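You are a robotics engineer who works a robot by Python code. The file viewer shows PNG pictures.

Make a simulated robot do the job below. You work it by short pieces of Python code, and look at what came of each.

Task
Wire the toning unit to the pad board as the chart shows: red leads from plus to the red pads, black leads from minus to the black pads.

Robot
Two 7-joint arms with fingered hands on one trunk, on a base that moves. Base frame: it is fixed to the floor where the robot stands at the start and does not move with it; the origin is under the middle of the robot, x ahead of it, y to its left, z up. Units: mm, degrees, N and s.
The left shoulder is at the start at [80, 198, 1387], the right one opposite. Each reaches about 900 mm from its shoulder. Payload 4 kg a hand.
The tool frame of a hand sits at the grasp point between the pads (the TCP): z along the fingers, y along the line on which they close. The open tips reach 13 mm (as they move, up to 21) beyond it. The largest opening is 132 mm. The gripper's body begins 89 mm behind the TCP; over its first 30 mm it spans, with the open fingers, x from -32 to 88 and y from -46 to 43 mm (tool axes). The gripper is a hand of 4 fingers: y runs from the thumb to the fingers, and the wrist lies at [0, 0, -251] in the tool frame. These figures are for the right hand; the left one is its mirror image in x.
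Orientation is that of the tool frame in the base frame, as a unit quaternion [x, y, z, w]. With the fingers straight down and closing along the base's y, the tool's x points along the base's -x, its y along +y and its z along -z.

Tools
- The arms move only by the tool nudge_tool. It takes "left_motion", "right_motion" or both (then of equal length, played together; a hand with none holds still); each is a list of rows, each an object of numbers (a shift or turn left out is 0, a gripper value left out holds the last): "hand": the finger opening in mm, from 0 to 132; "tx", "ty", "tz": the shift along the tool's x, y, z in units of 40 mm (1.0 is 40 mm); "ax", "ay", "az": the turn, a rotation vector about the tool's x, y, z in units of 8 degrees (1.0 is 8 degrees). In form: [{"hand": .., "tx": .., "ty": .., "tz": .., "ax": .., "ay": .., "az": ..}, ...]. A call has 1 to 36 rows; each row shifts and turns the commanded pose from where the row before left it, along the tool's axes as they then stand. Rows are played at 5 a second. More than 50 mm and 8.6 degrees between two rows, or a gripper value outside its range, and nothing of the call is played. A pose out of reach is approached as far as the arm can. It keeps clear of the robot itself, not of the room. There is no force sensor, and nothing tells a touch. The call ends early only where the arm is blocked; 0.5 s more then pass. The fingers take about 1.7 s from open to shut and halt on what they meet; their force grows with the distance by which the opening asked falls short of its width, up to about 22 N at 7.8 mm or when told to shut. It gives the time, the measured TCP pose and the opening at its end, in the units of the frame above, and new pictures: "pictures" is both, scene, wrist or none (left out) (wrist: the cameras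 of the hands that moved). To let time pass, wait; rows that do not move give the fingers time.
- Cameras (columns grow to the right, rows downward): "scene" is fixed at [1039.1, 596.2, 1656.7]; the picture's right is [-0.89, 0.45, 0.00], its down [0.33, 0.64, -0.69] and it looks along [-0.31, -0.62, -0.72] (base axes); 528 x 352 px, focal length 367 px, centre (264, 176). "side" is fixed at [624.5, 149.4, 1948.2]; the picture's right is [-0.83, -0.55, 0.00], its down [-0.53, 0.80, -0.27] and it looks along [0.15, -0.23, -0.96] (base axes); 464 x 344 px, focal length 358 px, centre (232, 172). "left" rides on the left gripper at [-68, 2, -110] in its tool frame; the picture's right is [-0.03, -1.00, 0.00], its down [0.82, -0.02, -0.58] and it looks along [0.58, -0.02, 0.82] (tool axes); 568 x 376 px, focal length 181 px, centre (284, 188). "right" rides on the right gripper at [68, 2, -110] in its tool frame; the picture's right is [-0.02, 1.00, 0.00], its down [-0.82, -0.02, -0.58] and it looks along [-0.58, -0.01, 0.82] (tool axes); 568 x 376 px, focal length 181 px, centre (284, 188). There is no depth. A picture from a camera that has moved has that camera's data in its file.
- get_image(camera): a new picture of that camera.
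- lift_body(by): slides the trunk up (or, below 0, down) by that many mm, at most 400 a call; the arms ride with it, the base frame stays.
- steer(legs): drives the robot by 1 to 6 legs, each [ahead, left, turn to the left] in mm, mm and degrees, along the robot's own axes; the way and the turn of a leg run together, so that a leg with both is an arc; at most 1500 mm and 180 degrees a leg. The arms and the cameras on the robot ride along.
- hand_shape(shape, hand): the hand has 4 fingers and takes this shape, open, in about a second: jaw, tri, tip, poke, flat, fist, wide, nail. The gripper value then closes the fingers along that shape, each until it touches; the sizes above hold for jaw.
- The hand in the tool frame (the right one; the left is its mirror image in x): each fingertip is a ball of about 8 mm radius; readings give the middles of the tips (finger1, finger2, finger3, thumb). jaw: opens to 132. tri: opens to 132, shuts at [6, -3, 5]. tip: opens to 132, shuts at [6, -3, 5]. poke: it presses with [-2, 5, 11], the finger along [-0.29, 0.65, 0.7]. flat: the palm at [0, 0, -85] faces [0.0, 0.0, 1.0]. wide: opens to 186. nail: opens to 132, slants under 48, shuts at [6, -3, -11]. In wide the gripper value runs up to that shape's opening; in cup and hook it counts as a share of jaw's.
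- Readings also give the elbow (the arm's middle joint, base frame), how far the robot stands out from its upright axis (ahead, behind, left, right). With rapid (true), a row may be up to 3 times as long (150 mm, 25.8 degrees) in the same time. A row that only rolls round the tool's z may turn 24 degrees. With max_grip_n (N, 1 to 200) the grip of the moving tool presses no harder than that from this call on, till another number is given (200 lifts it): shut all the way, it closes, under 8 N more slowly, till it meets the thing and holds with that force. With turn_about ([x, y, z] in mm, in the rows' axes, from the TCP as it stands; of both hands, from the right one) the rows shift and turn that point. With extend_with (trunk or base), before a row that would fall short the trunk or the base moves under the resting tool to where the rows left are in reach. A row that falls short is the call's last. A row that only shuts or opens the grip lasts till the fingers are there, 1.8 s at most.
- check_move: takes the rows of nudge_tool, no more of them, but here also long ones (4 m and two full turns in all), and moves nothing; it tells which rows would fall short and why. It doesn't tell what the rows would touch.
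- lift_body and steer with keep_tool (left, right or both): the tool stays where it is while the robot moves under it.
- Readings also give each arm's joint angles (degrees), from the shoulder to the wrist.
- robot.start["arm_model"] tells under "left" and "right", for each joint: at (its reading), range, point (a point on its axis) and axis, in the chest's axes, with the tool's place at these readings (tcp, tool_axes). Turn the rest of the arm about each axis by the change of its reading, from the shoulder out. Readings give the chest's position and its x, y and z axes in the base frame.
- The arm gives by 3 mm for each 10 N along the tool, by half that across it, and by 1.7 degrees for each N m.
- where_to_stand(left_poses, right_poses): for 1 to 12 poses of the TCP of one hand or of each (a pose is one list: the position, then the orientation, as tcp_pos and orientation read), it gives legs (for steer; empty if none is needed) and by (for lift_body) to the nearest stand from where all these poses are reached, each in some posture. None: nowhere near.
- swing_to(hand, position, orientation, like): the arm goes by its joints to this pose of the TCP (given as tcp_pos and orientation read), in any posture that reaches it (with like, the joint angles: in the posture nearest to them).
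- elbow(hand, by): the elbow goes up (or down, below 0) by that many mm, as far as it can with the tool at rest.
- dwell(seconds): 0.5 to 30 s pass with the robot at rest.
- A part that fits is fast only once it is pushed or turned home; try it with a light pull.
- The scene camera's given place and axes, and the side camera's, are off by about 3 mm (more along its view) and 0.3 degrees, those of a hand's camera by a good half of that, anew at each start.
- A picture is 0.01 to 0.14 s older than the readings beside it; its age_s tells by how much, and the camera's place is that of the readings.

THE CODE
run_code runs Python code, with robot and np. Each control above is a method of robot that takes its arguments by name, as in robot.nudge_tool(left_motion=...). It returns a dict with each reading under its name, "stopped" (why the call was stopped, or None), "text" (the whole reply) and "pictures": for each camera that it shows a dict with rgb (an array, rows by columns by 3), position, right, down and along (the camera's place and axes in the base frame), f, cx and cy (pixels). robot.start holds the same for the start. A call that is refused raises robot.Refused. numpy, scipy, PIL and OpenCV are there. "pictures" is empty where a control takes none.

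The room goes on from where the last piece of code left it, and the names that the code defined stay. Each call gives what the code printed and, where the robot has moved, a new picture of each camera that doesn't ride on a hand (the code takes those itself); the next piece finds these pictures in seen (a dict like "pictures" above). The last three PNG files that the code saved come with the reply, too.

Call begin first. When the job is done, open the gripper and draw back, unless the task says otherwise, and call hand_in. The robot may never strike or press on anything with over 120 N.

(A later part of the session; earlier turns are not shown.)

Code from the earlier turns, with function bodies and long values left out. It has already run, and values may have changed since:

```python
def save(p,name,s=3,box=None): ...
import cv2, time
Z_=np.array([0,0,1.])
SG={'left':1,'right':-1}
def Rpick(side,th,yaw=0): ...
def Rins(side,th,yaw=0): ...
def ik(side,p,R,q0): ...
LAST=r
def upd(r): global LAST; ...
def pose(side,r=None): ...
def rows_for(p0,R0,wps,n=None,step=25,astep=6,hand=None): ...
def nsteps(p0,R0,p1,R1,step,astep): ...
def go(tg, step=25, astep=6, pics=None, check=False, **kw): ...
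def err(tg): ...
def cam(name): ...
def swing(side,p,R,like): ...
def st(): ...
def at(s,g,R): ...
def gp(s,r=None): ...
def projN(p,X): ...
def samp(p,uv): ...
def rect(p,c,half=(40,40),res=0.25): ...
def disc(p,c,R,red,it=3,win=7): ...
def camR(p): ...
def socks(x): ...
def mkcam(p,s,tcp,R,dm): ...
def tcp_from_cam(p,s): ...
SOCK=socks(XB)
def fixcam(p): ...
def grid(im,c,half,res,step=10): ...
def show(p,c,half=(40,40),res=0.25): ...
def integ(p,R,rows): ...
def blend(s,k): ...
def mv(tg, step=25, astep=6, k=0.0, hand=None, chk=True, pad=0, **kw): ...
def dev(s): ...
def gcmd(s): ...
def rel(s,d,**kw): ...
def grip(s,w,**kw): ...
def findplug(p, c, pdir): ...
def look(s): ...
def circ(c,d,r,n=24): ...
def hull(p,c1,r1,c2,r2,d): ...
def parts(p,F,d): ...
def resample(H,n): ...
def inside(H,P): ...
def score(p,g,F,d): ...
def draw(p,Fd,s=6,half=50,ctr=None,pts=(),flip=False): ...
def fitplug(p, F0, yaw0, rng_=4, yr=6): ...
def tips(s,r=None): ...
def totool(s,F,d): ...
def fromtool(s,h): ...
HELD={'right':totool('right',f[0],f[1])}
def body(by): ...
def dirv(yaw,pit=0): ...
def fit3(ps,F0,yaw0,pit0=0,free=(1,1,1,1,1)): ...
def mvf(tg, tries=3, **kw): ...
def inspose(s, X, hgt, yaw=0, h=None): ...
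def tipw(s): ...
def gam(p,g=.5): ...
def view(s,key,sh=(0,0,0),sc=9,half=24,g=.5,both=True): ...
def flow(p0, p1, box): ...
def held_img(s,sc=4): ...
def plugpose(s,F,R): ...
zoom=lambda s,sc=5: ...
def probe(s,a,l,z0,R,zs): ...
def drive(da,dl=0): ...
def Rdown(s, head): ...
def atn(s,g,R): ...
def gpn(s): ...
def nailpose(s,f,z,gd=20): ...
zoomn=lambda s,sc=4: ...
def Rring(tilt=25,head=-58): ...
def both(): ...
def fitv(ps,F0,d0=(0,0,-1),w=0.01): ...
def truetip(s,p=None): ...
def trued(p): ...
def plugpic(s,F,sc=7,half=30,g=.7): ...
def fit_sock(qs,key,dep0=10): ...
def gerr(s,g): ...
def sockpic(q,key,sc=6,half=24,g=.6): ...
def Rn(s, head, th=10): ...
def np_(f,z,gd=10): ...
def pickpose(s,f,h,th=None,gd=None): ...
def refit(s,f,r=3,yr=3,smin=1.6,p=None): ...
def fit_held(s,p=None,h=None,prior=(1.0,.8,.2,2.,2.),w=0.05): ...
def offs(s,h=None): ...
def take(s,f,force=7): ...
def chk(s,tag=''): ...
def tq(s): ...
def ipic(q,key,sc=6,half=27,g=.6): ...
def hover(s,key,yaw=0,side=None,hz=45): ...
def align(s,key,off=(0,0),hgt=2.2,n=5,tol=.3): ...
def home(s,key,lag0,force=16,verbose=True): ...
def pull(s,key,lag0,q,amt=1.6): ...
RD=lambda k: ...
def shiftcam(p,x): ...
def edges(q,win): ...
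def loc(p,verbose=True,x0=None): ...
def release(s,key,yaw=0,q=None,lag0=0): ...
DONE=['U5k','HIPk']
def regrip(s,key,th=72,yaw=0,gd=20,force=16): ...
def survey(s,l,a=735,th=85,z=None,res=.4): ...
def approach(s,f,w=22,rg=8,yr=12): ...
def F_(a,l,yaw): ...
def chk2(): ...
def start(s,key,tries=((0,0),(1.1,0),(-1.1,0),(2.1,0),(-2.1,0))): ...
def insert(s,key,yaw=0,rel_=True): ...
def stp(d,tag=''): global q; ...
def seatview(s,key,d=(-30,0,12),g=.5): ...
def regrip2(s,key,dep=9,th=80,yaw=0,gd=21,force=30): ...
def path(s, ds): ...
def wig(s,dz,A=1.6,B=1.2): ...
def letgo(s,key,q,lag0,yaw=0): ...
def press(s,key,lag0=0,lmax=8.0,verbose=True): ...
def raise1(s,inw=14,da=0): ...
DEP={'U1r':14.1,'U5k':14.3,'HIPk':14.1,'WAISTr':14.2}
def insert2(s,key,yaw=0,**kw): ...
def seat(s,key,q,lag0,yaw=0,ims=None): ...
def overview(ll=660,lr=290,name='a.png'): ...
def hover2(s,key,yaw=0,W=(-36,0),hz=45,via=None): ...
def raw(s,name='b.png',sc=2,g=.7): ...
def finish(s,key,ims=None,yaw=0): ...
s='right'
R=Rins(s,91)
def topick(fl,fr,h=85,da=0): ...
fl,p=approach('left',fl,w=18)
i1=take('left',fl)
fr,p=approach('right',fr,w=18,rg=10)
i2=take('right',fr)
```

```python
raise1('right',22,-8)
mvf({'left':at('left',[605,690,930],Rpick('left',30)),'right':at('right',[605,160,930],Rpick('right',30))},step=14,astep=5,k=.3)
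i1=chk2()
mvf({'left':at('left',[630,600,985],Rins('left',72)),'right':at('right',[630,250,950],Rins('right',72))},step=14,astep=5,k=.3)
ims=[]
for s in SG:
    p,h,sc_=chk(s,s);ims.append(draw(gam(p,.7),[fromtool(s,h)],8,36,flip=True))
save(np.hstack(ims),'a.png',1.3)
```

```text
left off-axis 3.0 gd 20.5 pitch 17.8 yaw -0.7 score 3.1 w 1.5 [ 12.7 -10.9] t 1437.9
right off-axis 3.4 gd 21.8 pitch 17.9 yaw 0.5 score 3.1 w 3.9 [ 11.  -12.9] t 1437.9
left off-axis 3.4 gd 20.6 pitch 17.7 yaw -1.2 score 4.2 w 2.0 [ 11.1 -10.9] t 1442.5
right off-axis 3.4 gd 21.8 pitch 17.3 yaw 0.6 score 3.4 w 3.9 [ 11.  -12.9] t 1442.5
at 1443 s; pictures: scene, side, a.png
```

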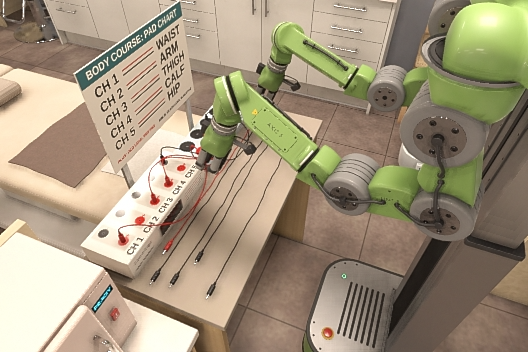

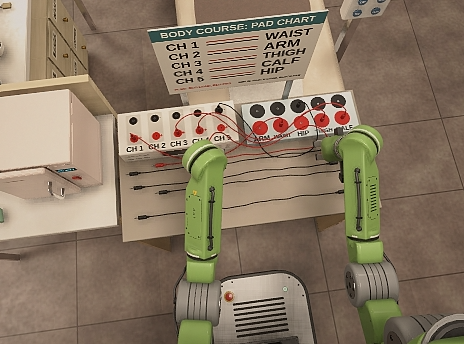

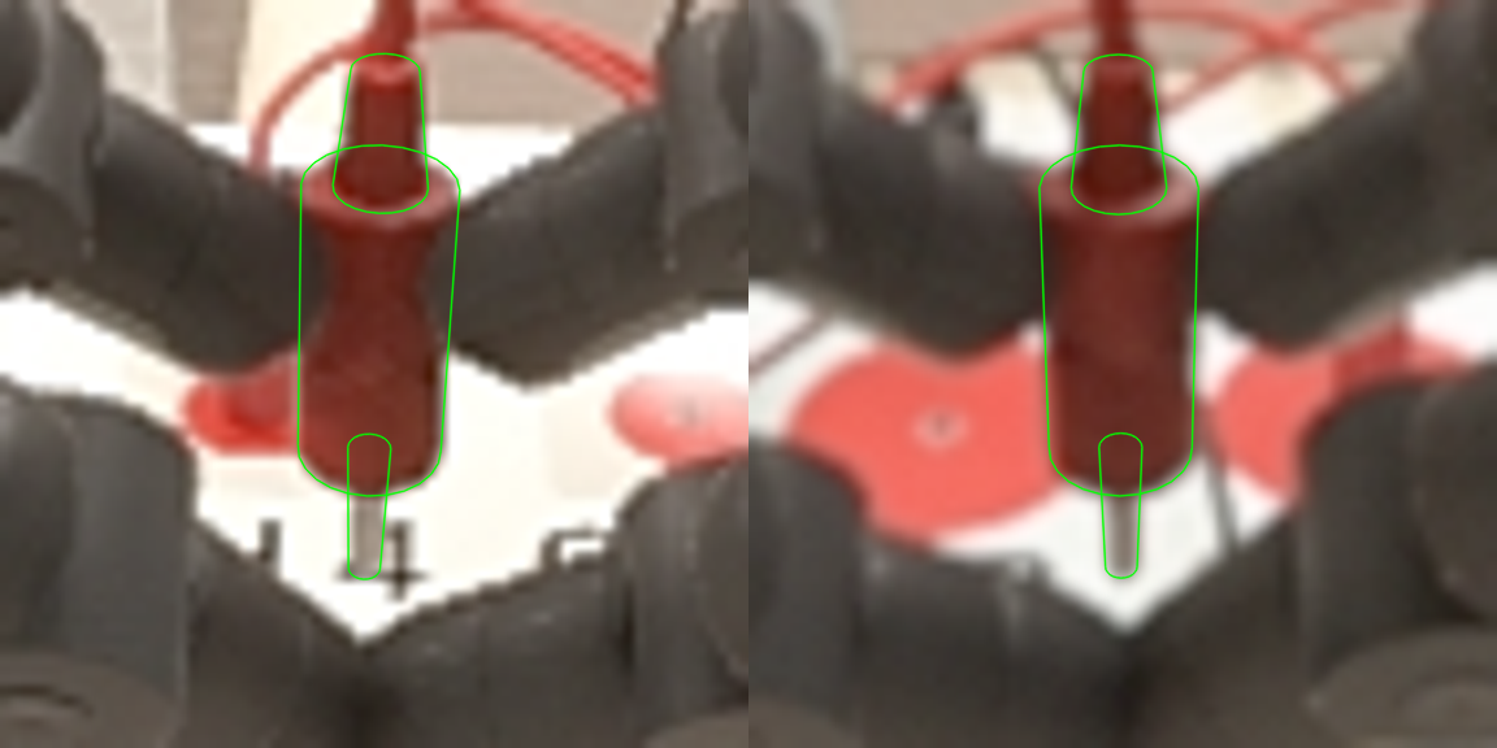

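```python
s='left';key='U5r'
def along_ray(s,t):
    p=look(s);F0,d0=fit_held(s,p)[0];camT=p['R'].T@(p['position']-p['tcp']);ray=F0-d0*10-camT;ray/=np.linalg.norm(ray)
    HELD[s]=(F0+ray*t,d0);print('  ',offs(s))
along_ray(s,1.0)
i0=hover2(s,key,W=(-34,0),hz=35,via=[(-15,0,7)]);raw(s)
q=tq(s);h,x,sc_=fit_held(s,q);print(offs(s,h),sc_)
if sc_>2.2 and np.linalg.norm(h[0]-HELD[s][0])<2: HELD[s]=h
i=finish(s,key,[i0]);save(i,'a.png',1.1)
```

```text
off-axis 4.1 gd 21.2 pitch 17.6 yaw -1.3
hover off-axis 4.0 gd 21.3 pitch 17.3 yaw -0.6 score 2.7 w 1.7 [ 11.1 -10.9] t 1445.8
off-axis 4.0 gd 21.4 pitch 16.1 yaw -0.9 3.710241685147926
  aligned [-0.11  0.09  2.13] lag [-0.98 -1.17  0.41] 2
  start (0, 0) [(-0.9, 0.1), (-2.1, 0.4), (-3.1, 1.0), (-4.6, 1.1)]
  in hand now off-axis 5.6 gd 21.4 pitch 15.2 yaw -2.9 change [ 1.6  0.5 -0.   1.9  0.9]
  press p -7.0/0.7/x-0.5 | p -8.9/0.8/x-1.2 | p -11.0/0.8/x-0.6 | p -12.4/1.4/x-1.0 | p -14.0/1.7/x-1.6 | p -14.1/3.6/x-1.3 | w -14.6/4.5/x0.4
  seat U5r [ 4.41 -0.41  0.96] [ 2.73 -0.81  2.04]
Traceback (most recent call last):
  File "code146", line 10, in <module>
    i=finish(s,key,[i0]);save(i,'a.png',1.1)
  File "code137", line 5, in finish
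    return seat(s,key,q,lag0,yaw,(ims or [])+[i1])
  File "code131", line 8, in seat
    if dep<5.5: save(np.hstack(ims+[im[:320]]),'a.png',1);raise RuntimeError('plug not in')
                                                          ^^^^^^^^^^^^^^^^^^^^^^^^^^^^^^^^^
RuntimeError: plug not in
at 1463 s; pictures: scene, side, b.png, a.png
```

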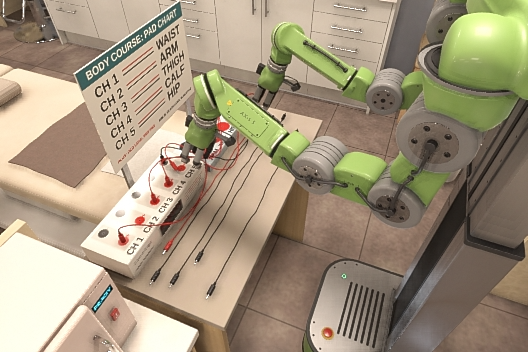

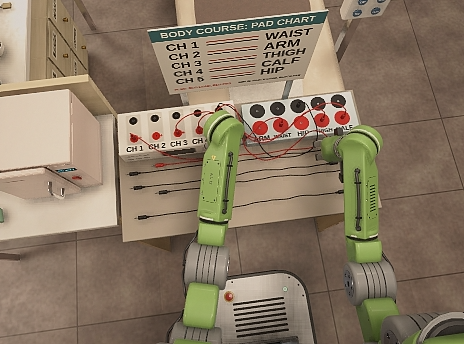

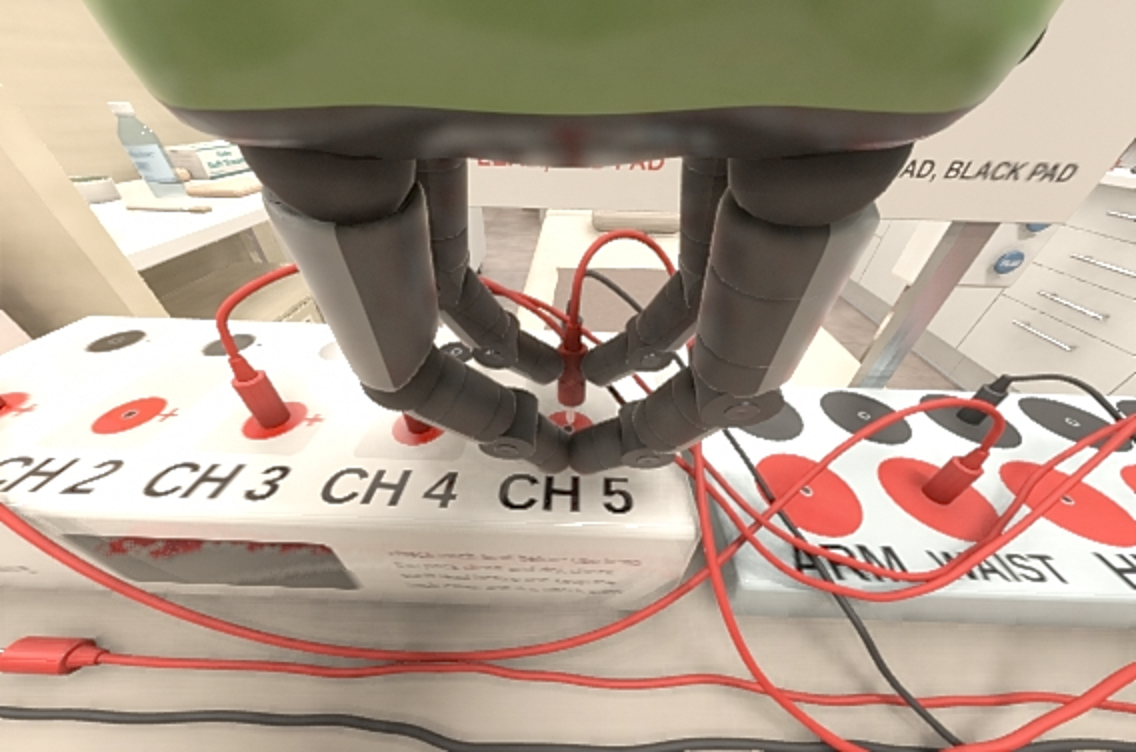

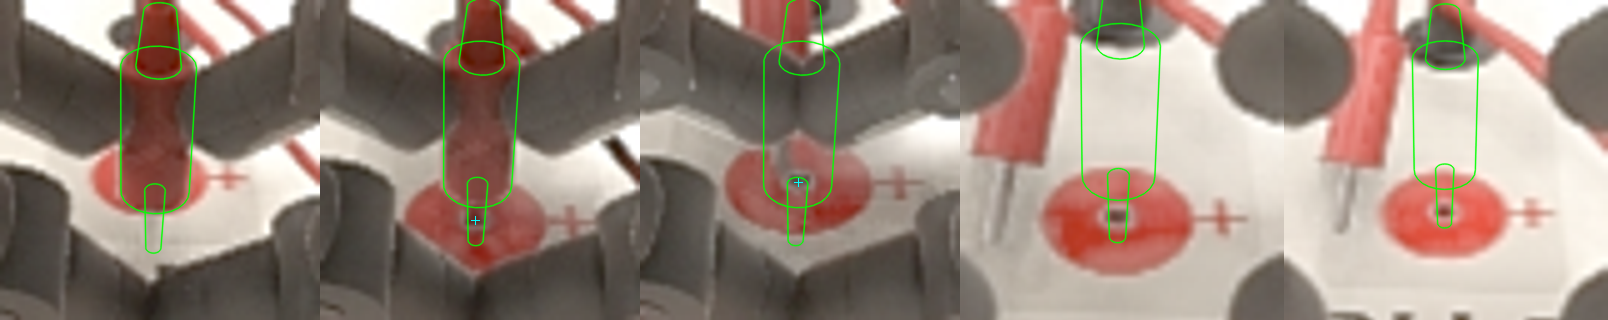

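```python
raw('left','c.png')
rel('left',[-40,40,25],step=16)
def deeper(s,key,q,lag0,lmax=3.2,dmin=-8.3):
    log=[]
    for i in range(7):
        e=q['tip']-SOCK[key];L=q['lag'][2]-lag0
        if L>lmax or e[2]<dmin: break
        rel(s,[-(e[0]-.2)*.3,-e[1]*.3,-1.2]);q=tq(s);e=q['tip']-SOCK[key]
        ft=np.array(LAST[s+'_fingertips']);gap=abs(ft[1,1]-ft[2,1])
        log.append('%.1f/%.1f/g%.0f'%(e[2],q['lag'][2]-lag0,gap))
        if gap<18.5: break
    print('  deeper',' | '.join(log));return q
s='right';key='HIPr'
i0=hover2(s,key,W=(-36,0),hz=35,via=[(-18,0,7)]);raw(s)
q=tq(s);h,x,sc_=fit_held(s,q);print(offs(s,h),sc_)
save(np.hstack([i0,ipic(q,key,5,32)]),'a.png',1.5)
```

```text
hover off-axis 2.9 gd 21.9 pitch 15.7 yaw 0.5 score 1.7 w 3.9 [ 11.  -12.9] t 1467.2
off-axis 3.5 gd 21.8 pitch 17.4 yaw 0.7 2.0320083163225493
at 1470 s; pictures: scene, side, c.png, b.png, a.png
```

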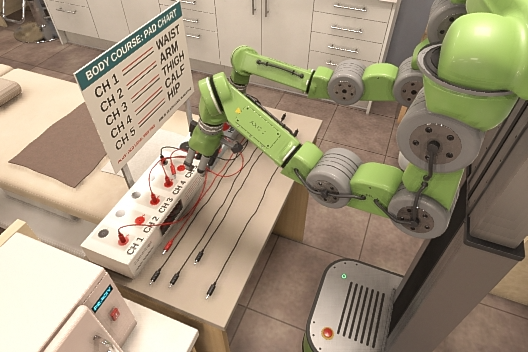

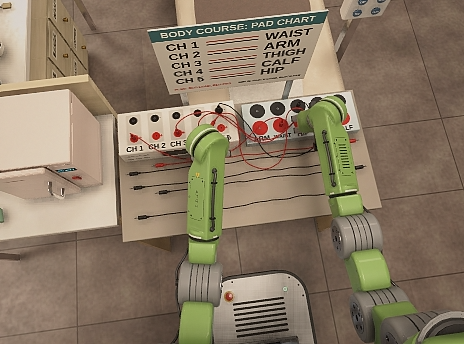

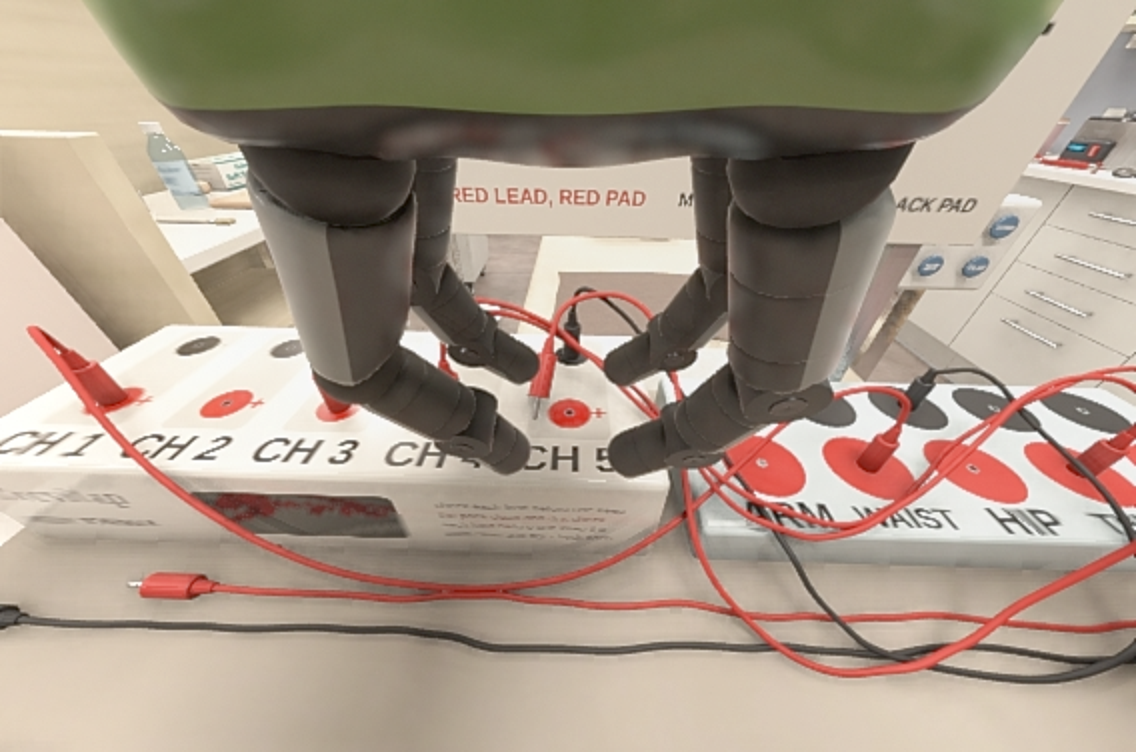

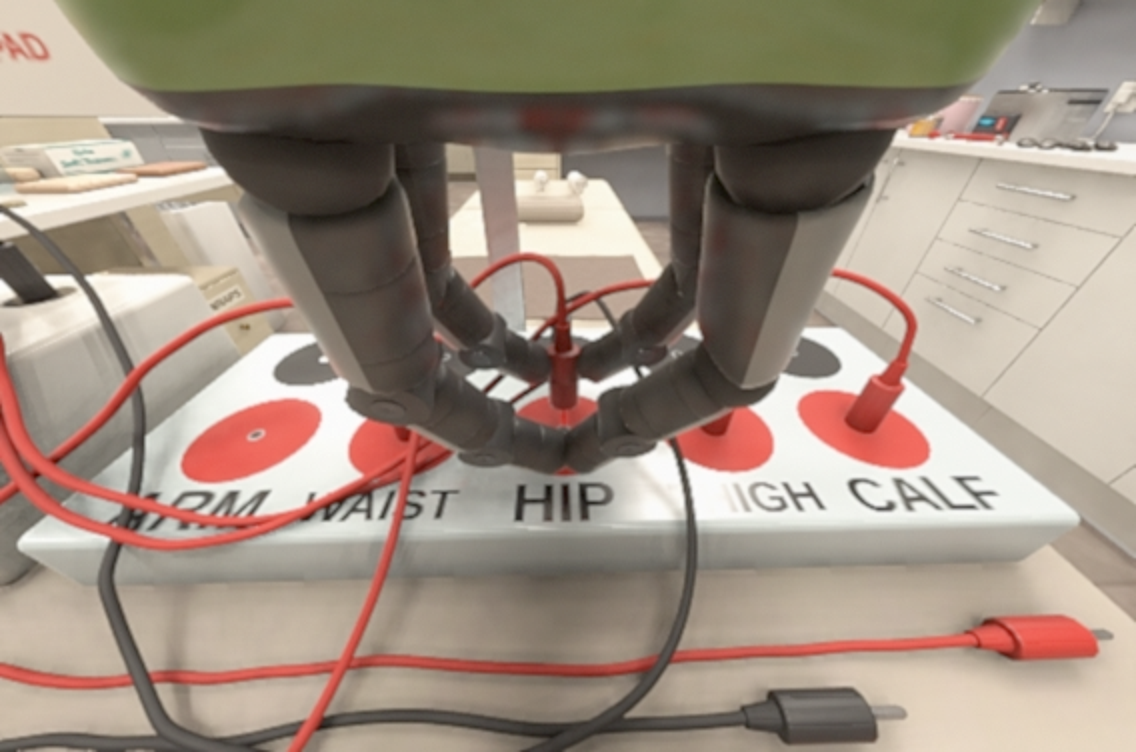

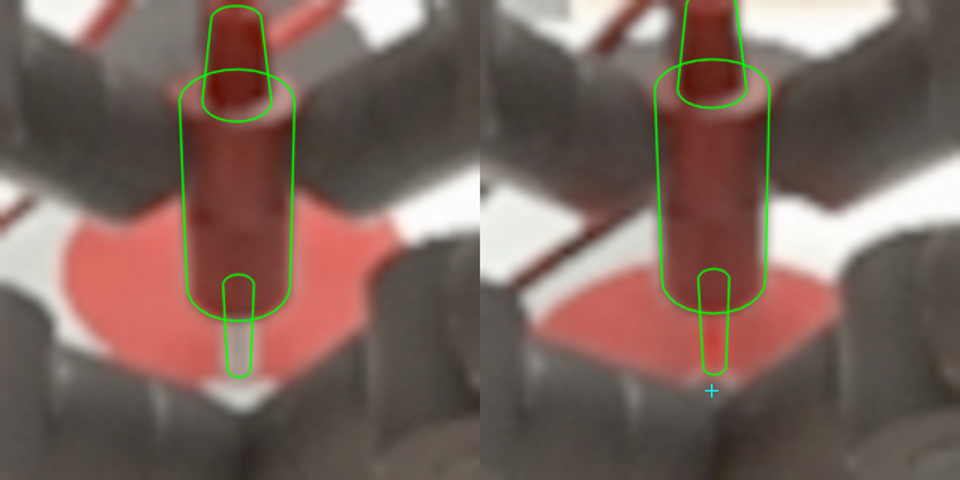

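```python
q,lag0=start(s,key);i1=ipic(q,key,6,32)
q=deeper(s,key,q,lag0);i2=ipic(q,key,6,32)
h,x,sc_=fit_held(s,q);print(offs(s,h),x,sc_)
save(np.hstack([i1,i2]),'a.png',1.5)
```

```text
aligned [ 0.07 -0.19  3.32] lag [ 0.31 -0.4  -1.44] 1
  start (0, 0) [(-0.8, 0.2), (-1.7, 0.9), (-2.0, 2.1), (-2.3, 3.4)]
  after miss off-axis 3.3 gd 21.8 pitch 16.8 yaw 0.9 [ 0.2  0.2  0.1 -0.5 -1.4] 2.0
  aligned [ 0.9  -0.08  2.31] lag [-0.16  0.03 -1.64] 2
  start (1.1, 0) [(-0.8, 0.2), (-2.5, 0.1), (-4.0, 0.2)]
  in hand now off-axis 3.6 gd 22.0 pitch 15.5 yaw 0.8 change [-0.1  0.1  0.1 -0.4 -2.7]
  deeper -4.5/0.9/g24 | -5.4/1.1/g24 | -6.1/1.6/g24 | -6.5/2.5/g24 | -7.2/2.9/g24 | -9.2/2.1/g24
off-axis 4.1 gd 21.9 pitch 15.5 yaw 0.4 [-0.61  0.46  0.02 -0.   -2.65] 0.8650182846602157
at 1479 s; pictures: scene, side, a.png
```

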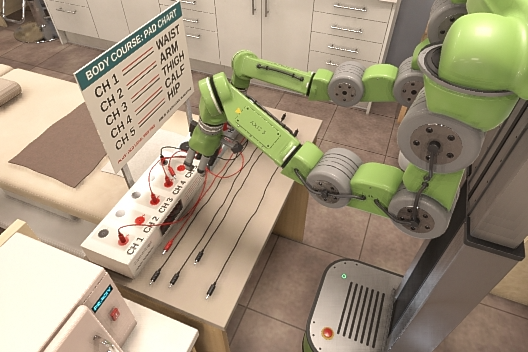

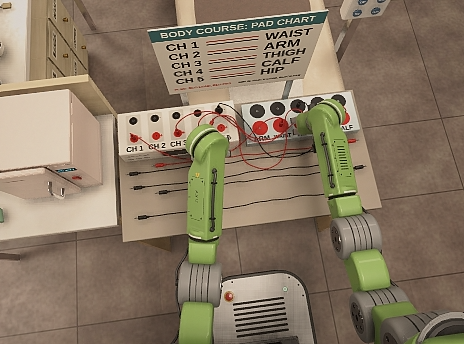

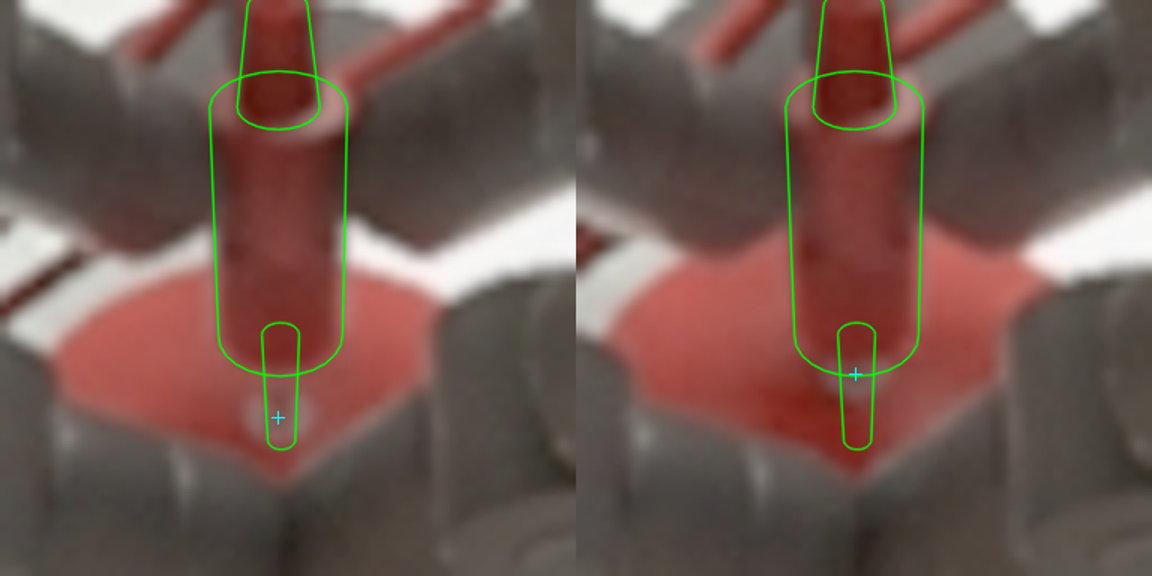

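```python
def seat2(s,key,q,lag0,yaw=0,ims=None,th=79):
    ims=ims if ims is not None else []
    im,dep=letgo(s,key,q,lag0,yaw)
    for k in range(3):
        if dep>=13.6 and k>0: break
        if dep<4.5: save(np.hstack(ims+[im[:320]]),'a.png',1);raise RuntimeError('plug not in')
        q,lag0=regrip2(s,key,dep,th=th,yaw=yaw,gd=21.0);q=press(s,key,lag0);im,dep=letgo(s,key,q,lag0,yaw)
    DEP[key]=round(float(dep),1);print(key,'depth',DEP[key])
    if key not in DONE: DONE.append(key)
    rel(s,-dirv(yaw)*10+Z_*25,step=14)
    return np.hstack(ims+[im[:320]])
i=seat2(s,key,q,lag0);save(i,'a.png',1.5);raw(s)
```

```text
seat HIPr [7.36 0.02 0.2 ] [15.25 -0.23  2.07]
  regrip err [ 0.16 -0.45 -0.01] lag0 [ 0.24 -0.75 -1.04]
  press p -11.8/1.5/x0.5 | p -12.8/2.4/x0.3 | p -13.3/3.3/x0.4 | w -14.0/3.9/x1.0 | w -14.6/4.5/x1.4 | w -15.2/5.3/x1.4 | w -15.7/6.0/x1.1 | w -16.2/6.5/x0.9 | w -16.4/7.3/x1.0 | w -16.5/8.2/x0.8
  seat HIPr [12.7  -0.65  0.13] [12.49 -0.33 -0.54]
  regrip err [-0.2  -0.08  0.35] lag0 [-0.78  1.09 -0.36]
  press p -13.5/1.0/x0.3 | p -13.9/2.6/x1.4 | p -14.0/3.7/x1.3 | w -14.5/4.5/x0.4 | w -15.1/5.2/x1.0 | w -16.1/5.5/x0.6 | w -17.0/6.0/x0.8 | w -17.2/6.8/x1.0 | w -17.3/7.6/x0.9
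  seat HIPr [14.6  -0.31  0.5 ] [15.02 -0.22  0.07]
HIPr depth 14.8
at 1537 s; pictures: scene, side, a.png, b.png
```

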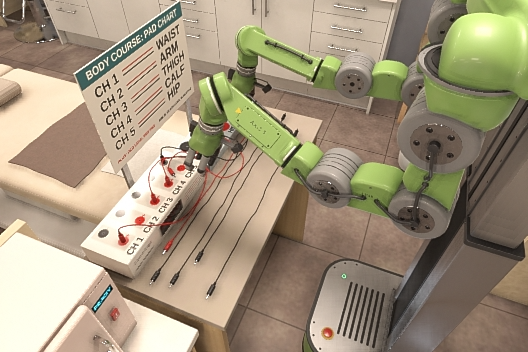

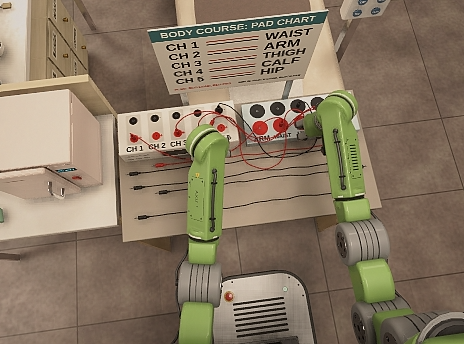

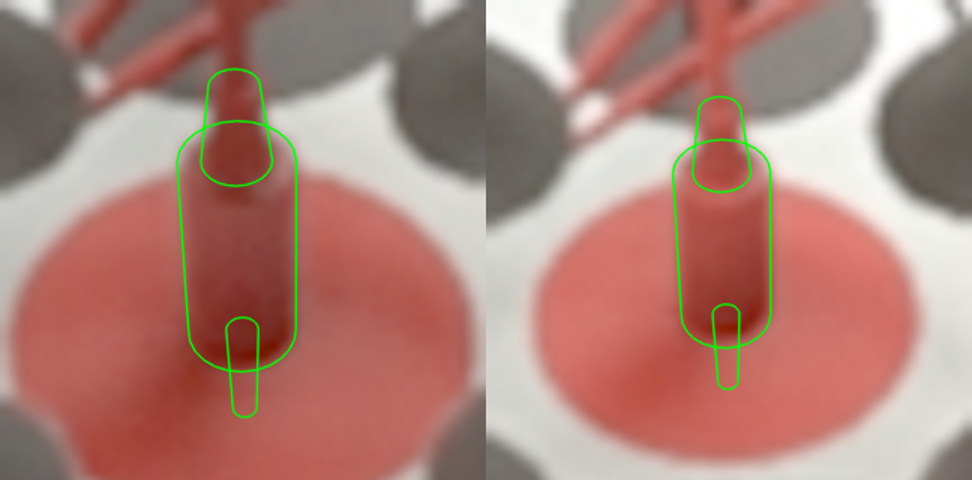

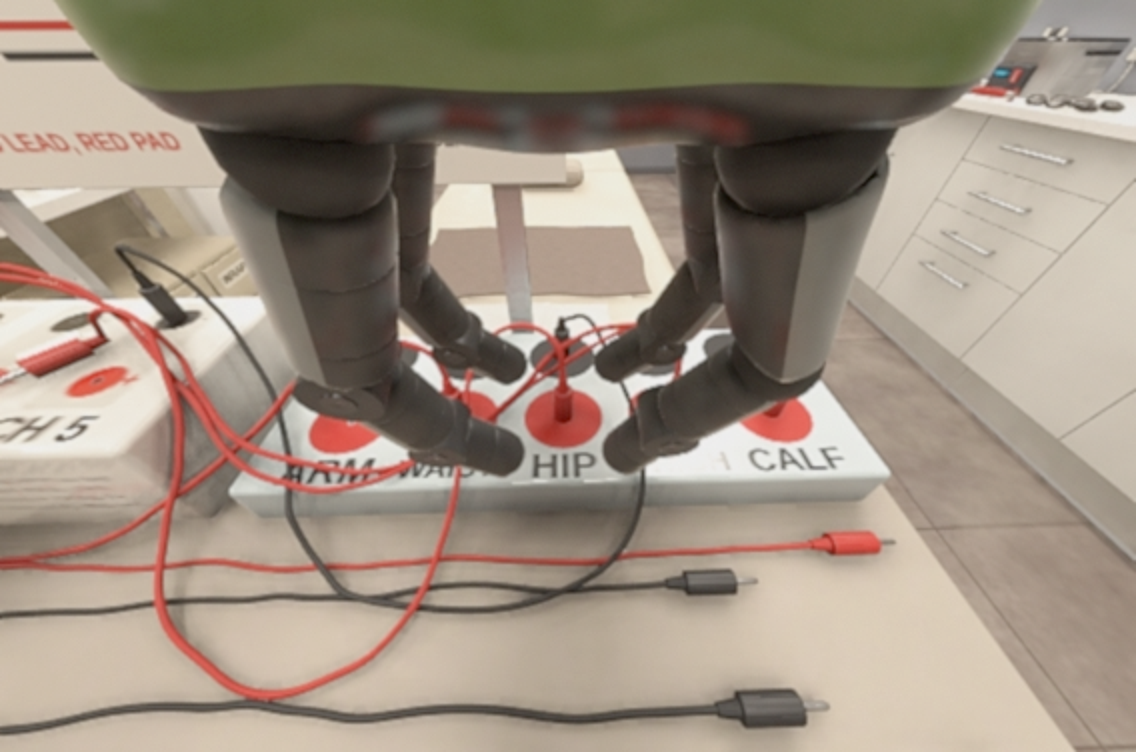

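```python
def seatview(s,key,d=(-30,0,12),g=.5):
    q1=tq(s);x,Fd=fit_sock([q1],key)
    ims=[draw(gam(q1,g),[Fd],6,27,ctr=projN(q1,SOCK[key]+Z_*14),flip=True)]
    rel(s,d,step=12)
    q2=tq(s);x2,Fd=fit_sock([q2],key)
    ims.append(draw(gam(q2,g),[Fd],6,27,ctr=projN(q2,SOCK[key]+Z_*14),flip=True))
    print('  seat',key,x,x2);return np.hstack(ims),((x[0]+x2[0])/2 if abs(x[0]-x2[0])<1.5 else min(x[0],x2[0]))
mvf({'right':at('right',[640,230,950],Rins('right',72))},step=20,k=.3)
s='left';grip(s,80)
mvf({s:at(s,[690,570,940],Rins(s,80))},step=16,k=.3);qa=tq(s)
mvf({s:at(s,[740,590,1000],Rins(s,88))},step=16,k=.3);qb=tq(s)
save(gam(qa,.8)['rgb'][::-1,::-1][100:300,150:450],'a.png',4);save(gam(qb,.8)['rgb'][::-1,::-1][130:330,150:450],'b.png',4)
```

```text
at 1542 s; pictures: scene, side, a.png, b.png
```

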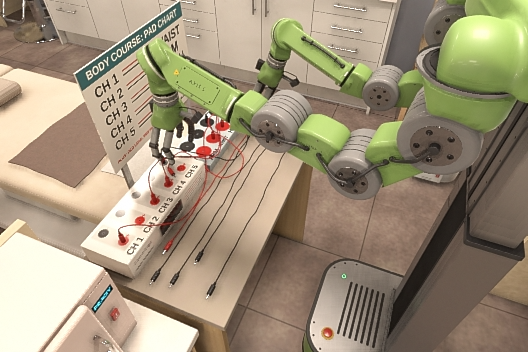

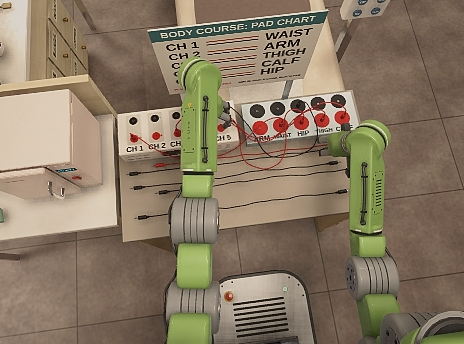

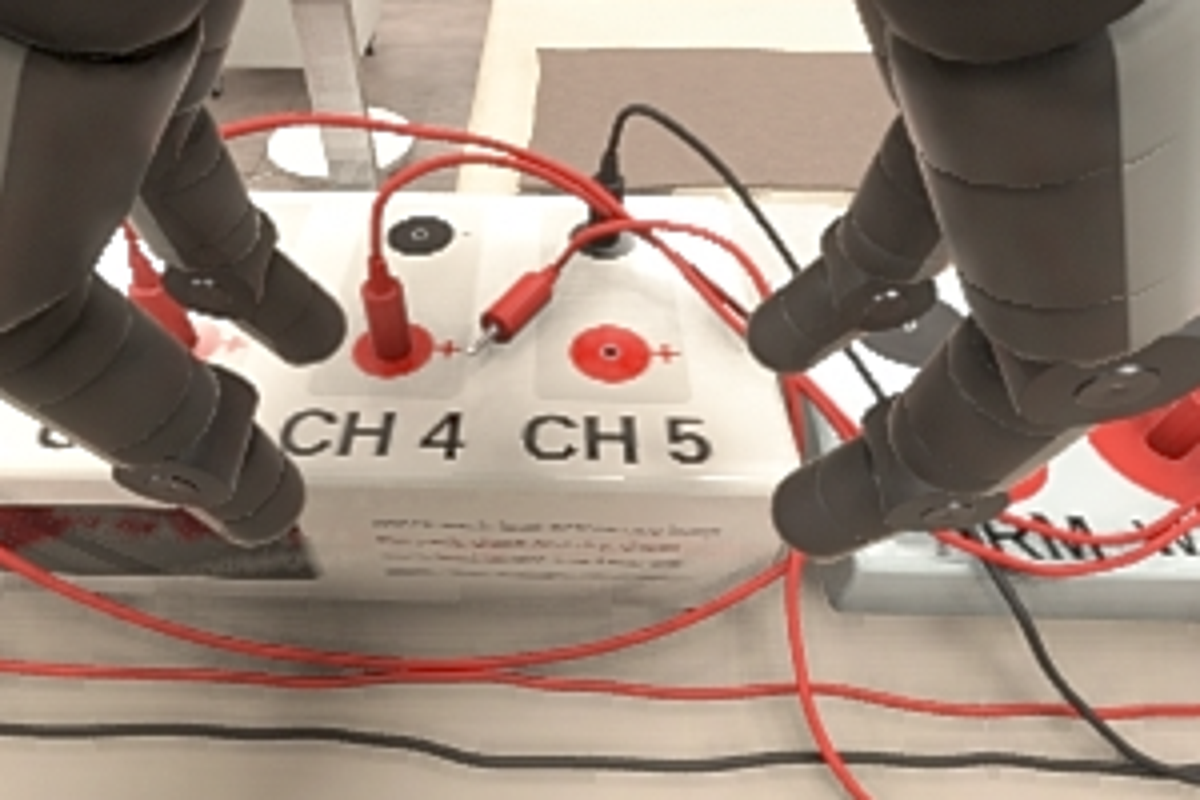

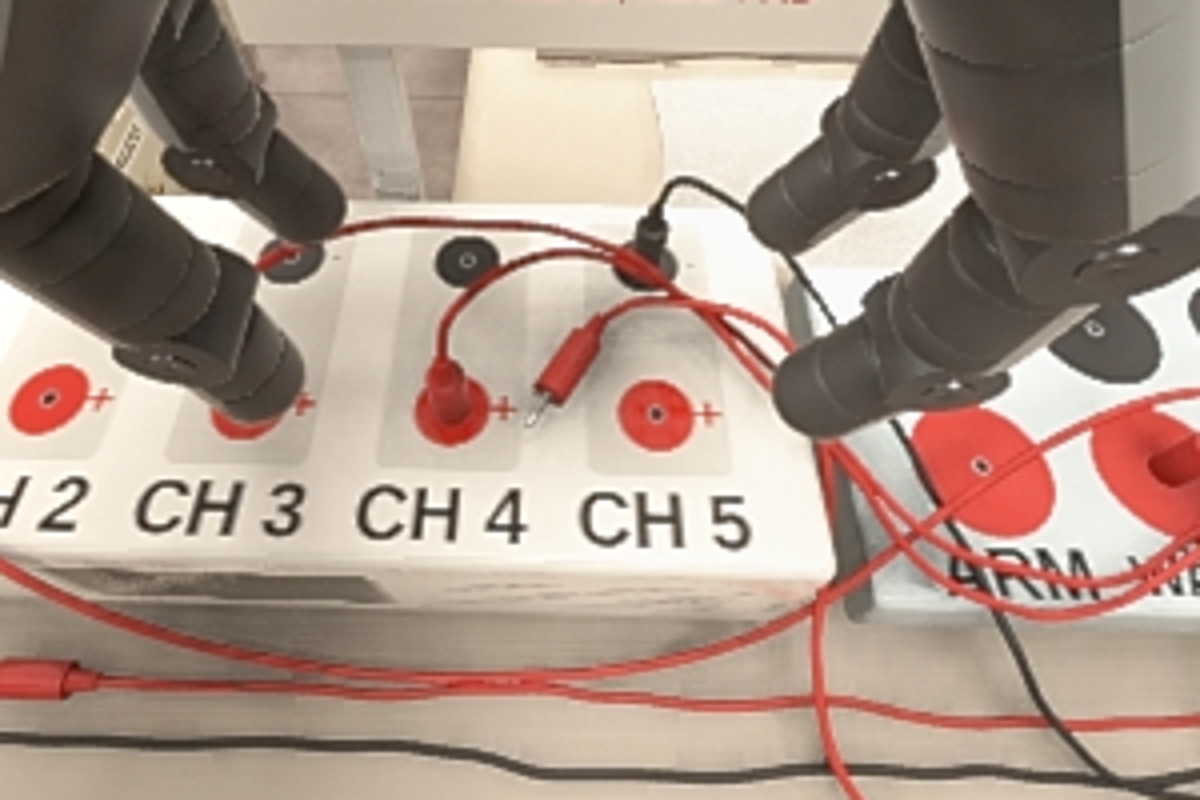

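```python
mvf({'left':at('left',[690,620,950],Rins('left',80))},step=16,k=.3)
grip('right',80)
mvf({'right':at('right',[690,380,945],Rins('right',80))},step=16,k=.3)
qa=tq('left');qb=tq('right')
def gridimg(q,x0,x1,y0,y1,sc=4,g=.8):
    im=gam(q,g)['rgb'][::-1,::-1][y0:y1,x0:x1];im=cv2.resize(np.ascontiguousarray(im),None,fx=sc,fy=sc,interpolation=cv2.INTER_CUBIC)
    for x in range((x0+19)//20*20,x1,20):
        cv2.line(im,(int((x-x0+.5)*sc),0),(int((x-x0+.5)*sc),8),(0,0,255),1);cv2.putText(im,str(x),(int((x-x0)*sc)-12,22),0,.45,(0,0,255),1)
    for y in range((y0+19)//20*20,y1,20):
        cv2.line(im,(0,int((y-y0+.5)*sc)),(8,int((y-y0+.5)*sc)),(0,0,255),1);cv2.putText(im,str(y),(10,int((y-y0+.5)*sc)+5),0,.45,(0,0,255),1)
    return im
import cv2
save(gridimg(qa,260,540,120,360),'a.png',1);save(gridimg(qb,60,340,120,360),'b.png',1)
```

```text
at 1547 s; pictures: scene, side, a.png, b.png
```

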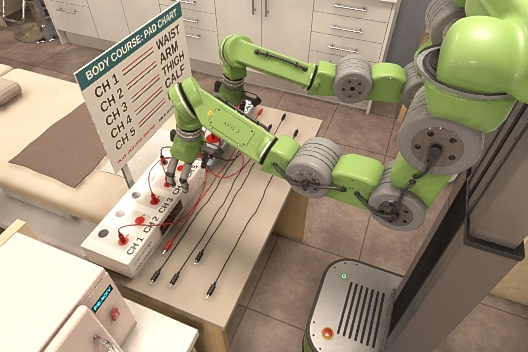

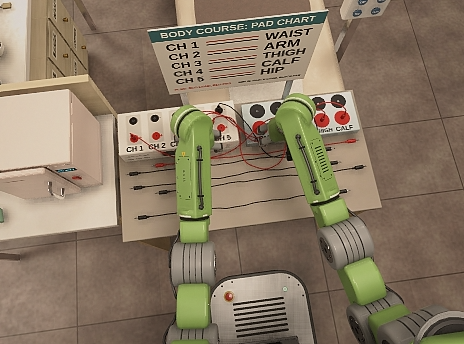

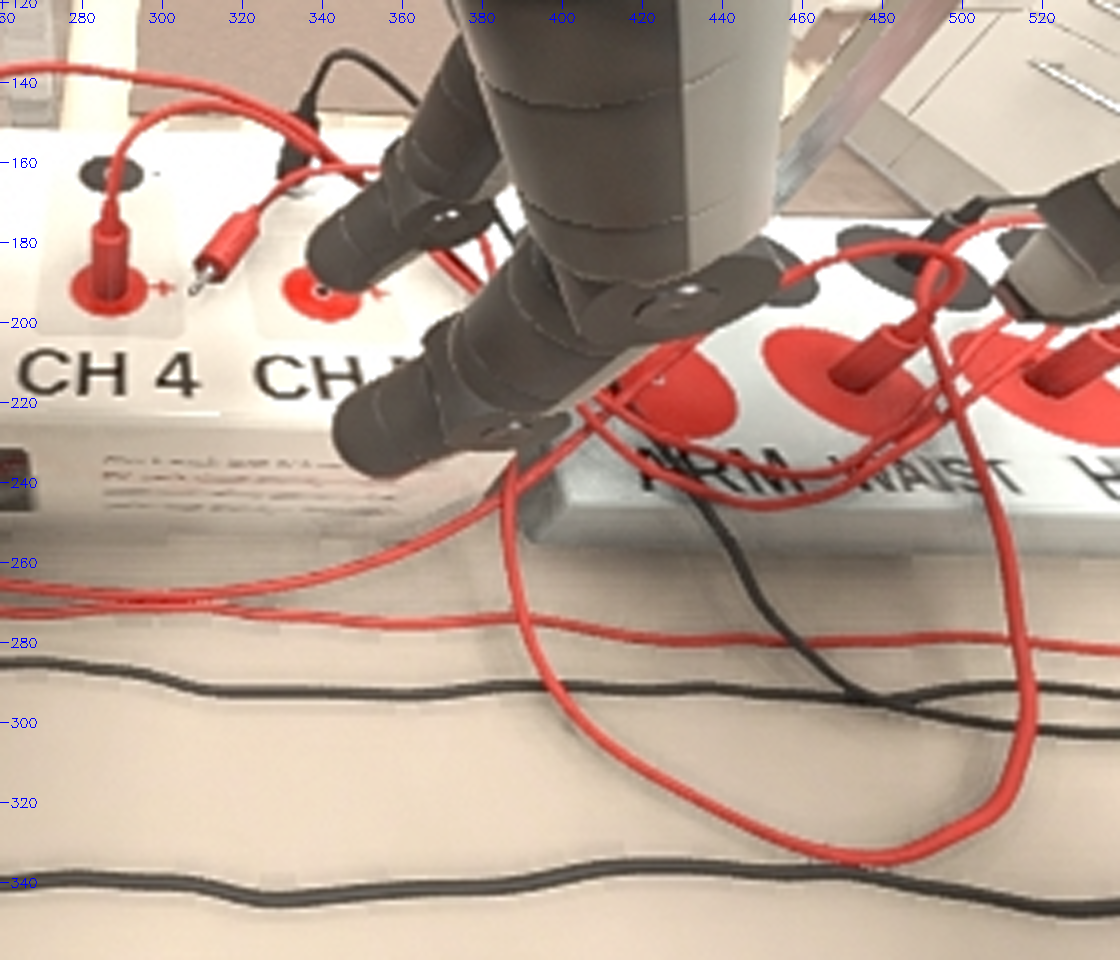

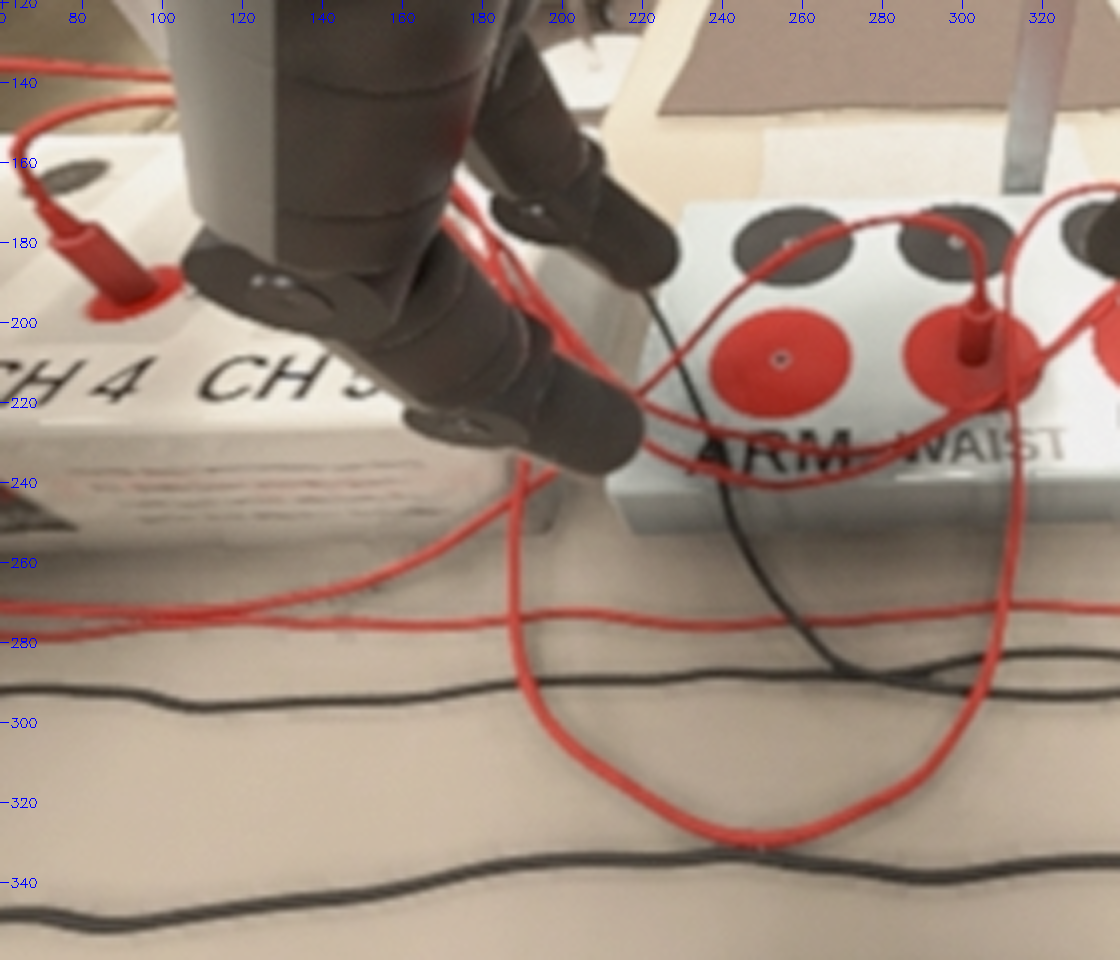

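```python
def rayf(q,x,y):
    u=567-x;v=375-y;d=q['along']+q['right']*(u-q['cx'])/q['f']+q['down']*(v-q['cy'])/q['f'];return q['position'],d/np.linalg.norm(d)
def curve(qa,A,qb,B):
    B=np.array(B,float);t=np.linspace(0,len(B)-1,200);Bi=np.c_[np.interp(t,range(len(B)),B[:,0]),np.interp(t,range(len(B)),B[:,1])];out=[]
    for a in A:
        o1,d1=rayf(qa,*a);best=None
        for b in Bi:
            o2,d2=rayf(qb,*b);s_=np.linalg.lstsq(np.c_[d1,-d2],o2-o1,rcond=None)[0];p1=o1+d1*s_[0];p2=o2+d2*s_[1];e=np.linalg.norm(p1-p2)
            if best is None or e<best[0]: best=(e,(p1+p2)/2)
        print(a,best[1].round(1),round(best[0],1));out.append(best[1])
    return np.array(out)
px=lambda x,y,x0,y0:(x0+x/4-.5,y0+y/4-.5)
A=[px(*p,260,120) for p in [(511,465),(507,520),(513,580),(527,640),(560,700),(620,755),(700,800),(800,848)]]
B=[px(*p,60,120) for p in [(524,455),(517,510),(514,580),(518,660),(548,725),(620,780),(700,828),(760,842)]]
C=curve(qa,A,qb,B)
print('R10');curve(qa,[px(*p,260,120) for p in [(540,470),(480,515),(400,555)]],qb,[px(*p,60,120) for p in [(555,470),(480,525),(400,570),(300,602)]])
```

```text
(387.25, 235.75) [705.3 492.1 844.7] 0.1
(386.25, 249.5) [692.4 493.8 833.8] 0.2
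(387.75, 264.5) [678.2 493.4 823.9] 0.3
(391.25, 279.5) [664.  491.1 815. ] 0.2
(399.5, 294.5) [649.9 484.1 807.9] 0.2
(414.5, 308.25) [637.6 469.9 802.6] 0.1
(434.5, 319.5) [627.7 452.  801.2] 0.1
(459.5, 331.5) [618.1 429.3 798.7] 0.0
R10
(394.5, 237.0) [703.5 482.7 842.4] 2.9
(379.5, 248.25) [695.3 500.3 831.4] 0.1
(359.5, 258.25) [686.8 524.3 819.9] 0.1
at 1547 s; pictures: none, as the robot has not moved
```

```python
mvf({'right':at('right',[640,250,950],Rins('right',72))},step=20,k=.3)
s='left';R=Rins(s,84)
mvf({s:at(s,[660,500,935],R)},step=16,k=.3,hand=30)
mv({s:at(s,[672,494,860],R)},step=12,k=.3);q=tq(s);print(q['lag'])
g=np.array([677,493.4,820.5])-q['lag']
mv({s:at(s,g+[0,0,14],R)},step=8);mv({s:at(s,g,R)},step=5)
i1=gam(look(s),.7)['rgb'][::-1,::-1][120:320,180:390]
grip(s,0,max_grip_n=6)
i2=gam(look(s),.7)['rgb'][::-1,::-1][120:320,180:390]
rel(s,[-6,0,25],step=6)
i3=gam(look(s),.7)['rgb'][::-1,::-1][120:320,180:390];print(LAST[s+'_fingertips'])
save(np.hstack([i1,i2,i3]),'a.png',3)
```

```text
[-0.69 -0.47  0.16]
[[-17.8, 6.3, 7.3], [17.6, 8.9, 7.2], [17.3, -5.3, 7.1], [-17.7, -3.8, 6.4]]
at 1559 s; pictures: scene, side, a.png
```

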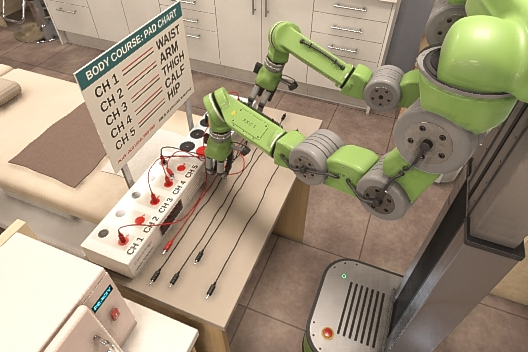

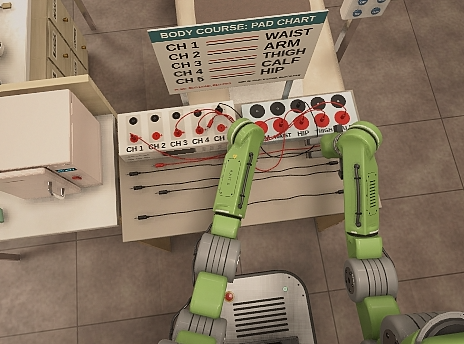

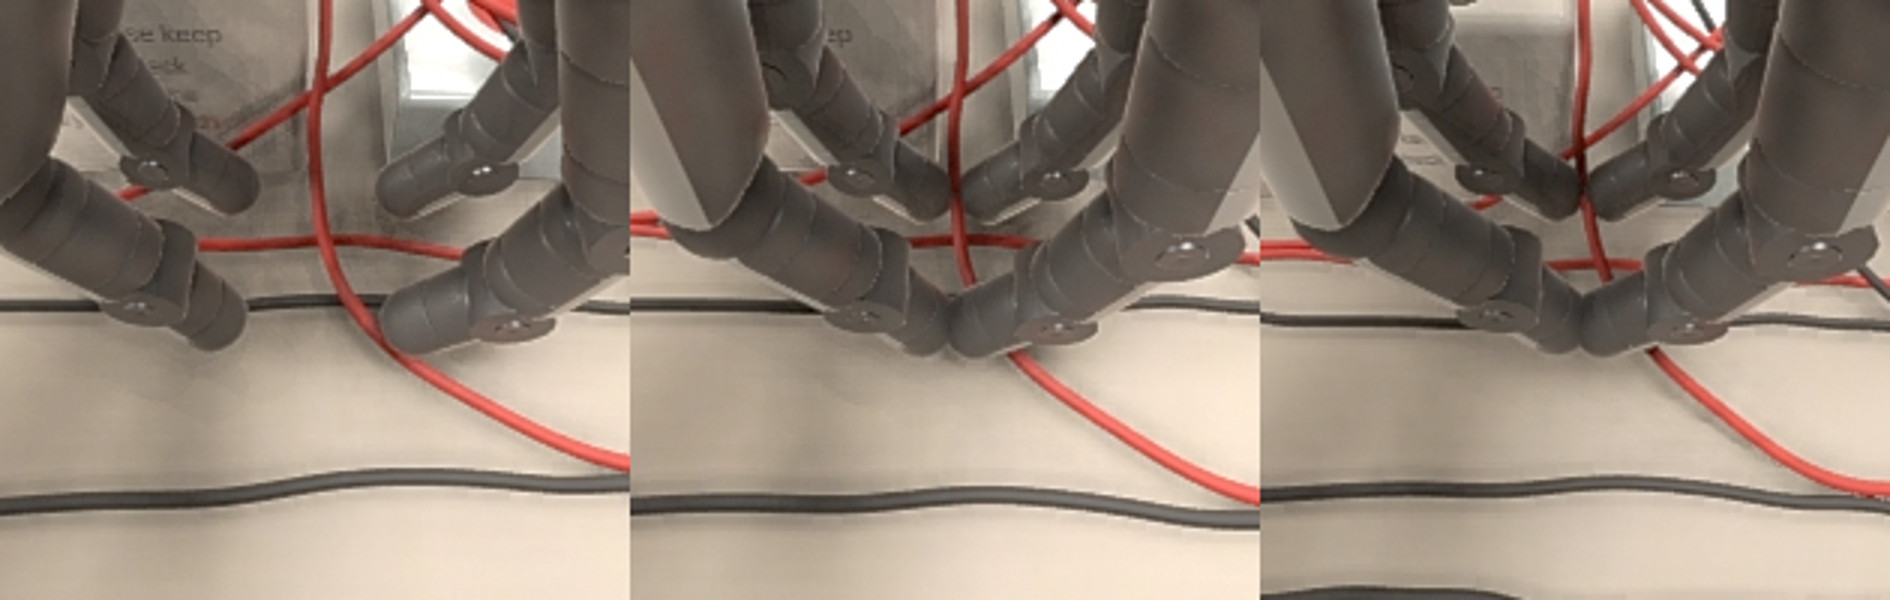

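```python
mvf({s:at(s,[625,515,930],R)},step=10,k=.3)
i1=gam(look(s),.7)['rgb'][::-1,::-1];j1=gam(look('right'),.7)['rgb'][::-1,::-1]
mvf({s:at(s,[635,535,1010],R)},step=10,k=.3)
i2=gam(look(s),.7)['rgb'][::-1,::-1];j2=gam(look('right'),.7)['rgb'][::-1,::-1]
save(np.vstack([np.hstack([i1,j1]),np.hstack([i2,j2])]),'a.png',1.6)
```

```text
at 1566 s; pictures: scene, side, a.png
```

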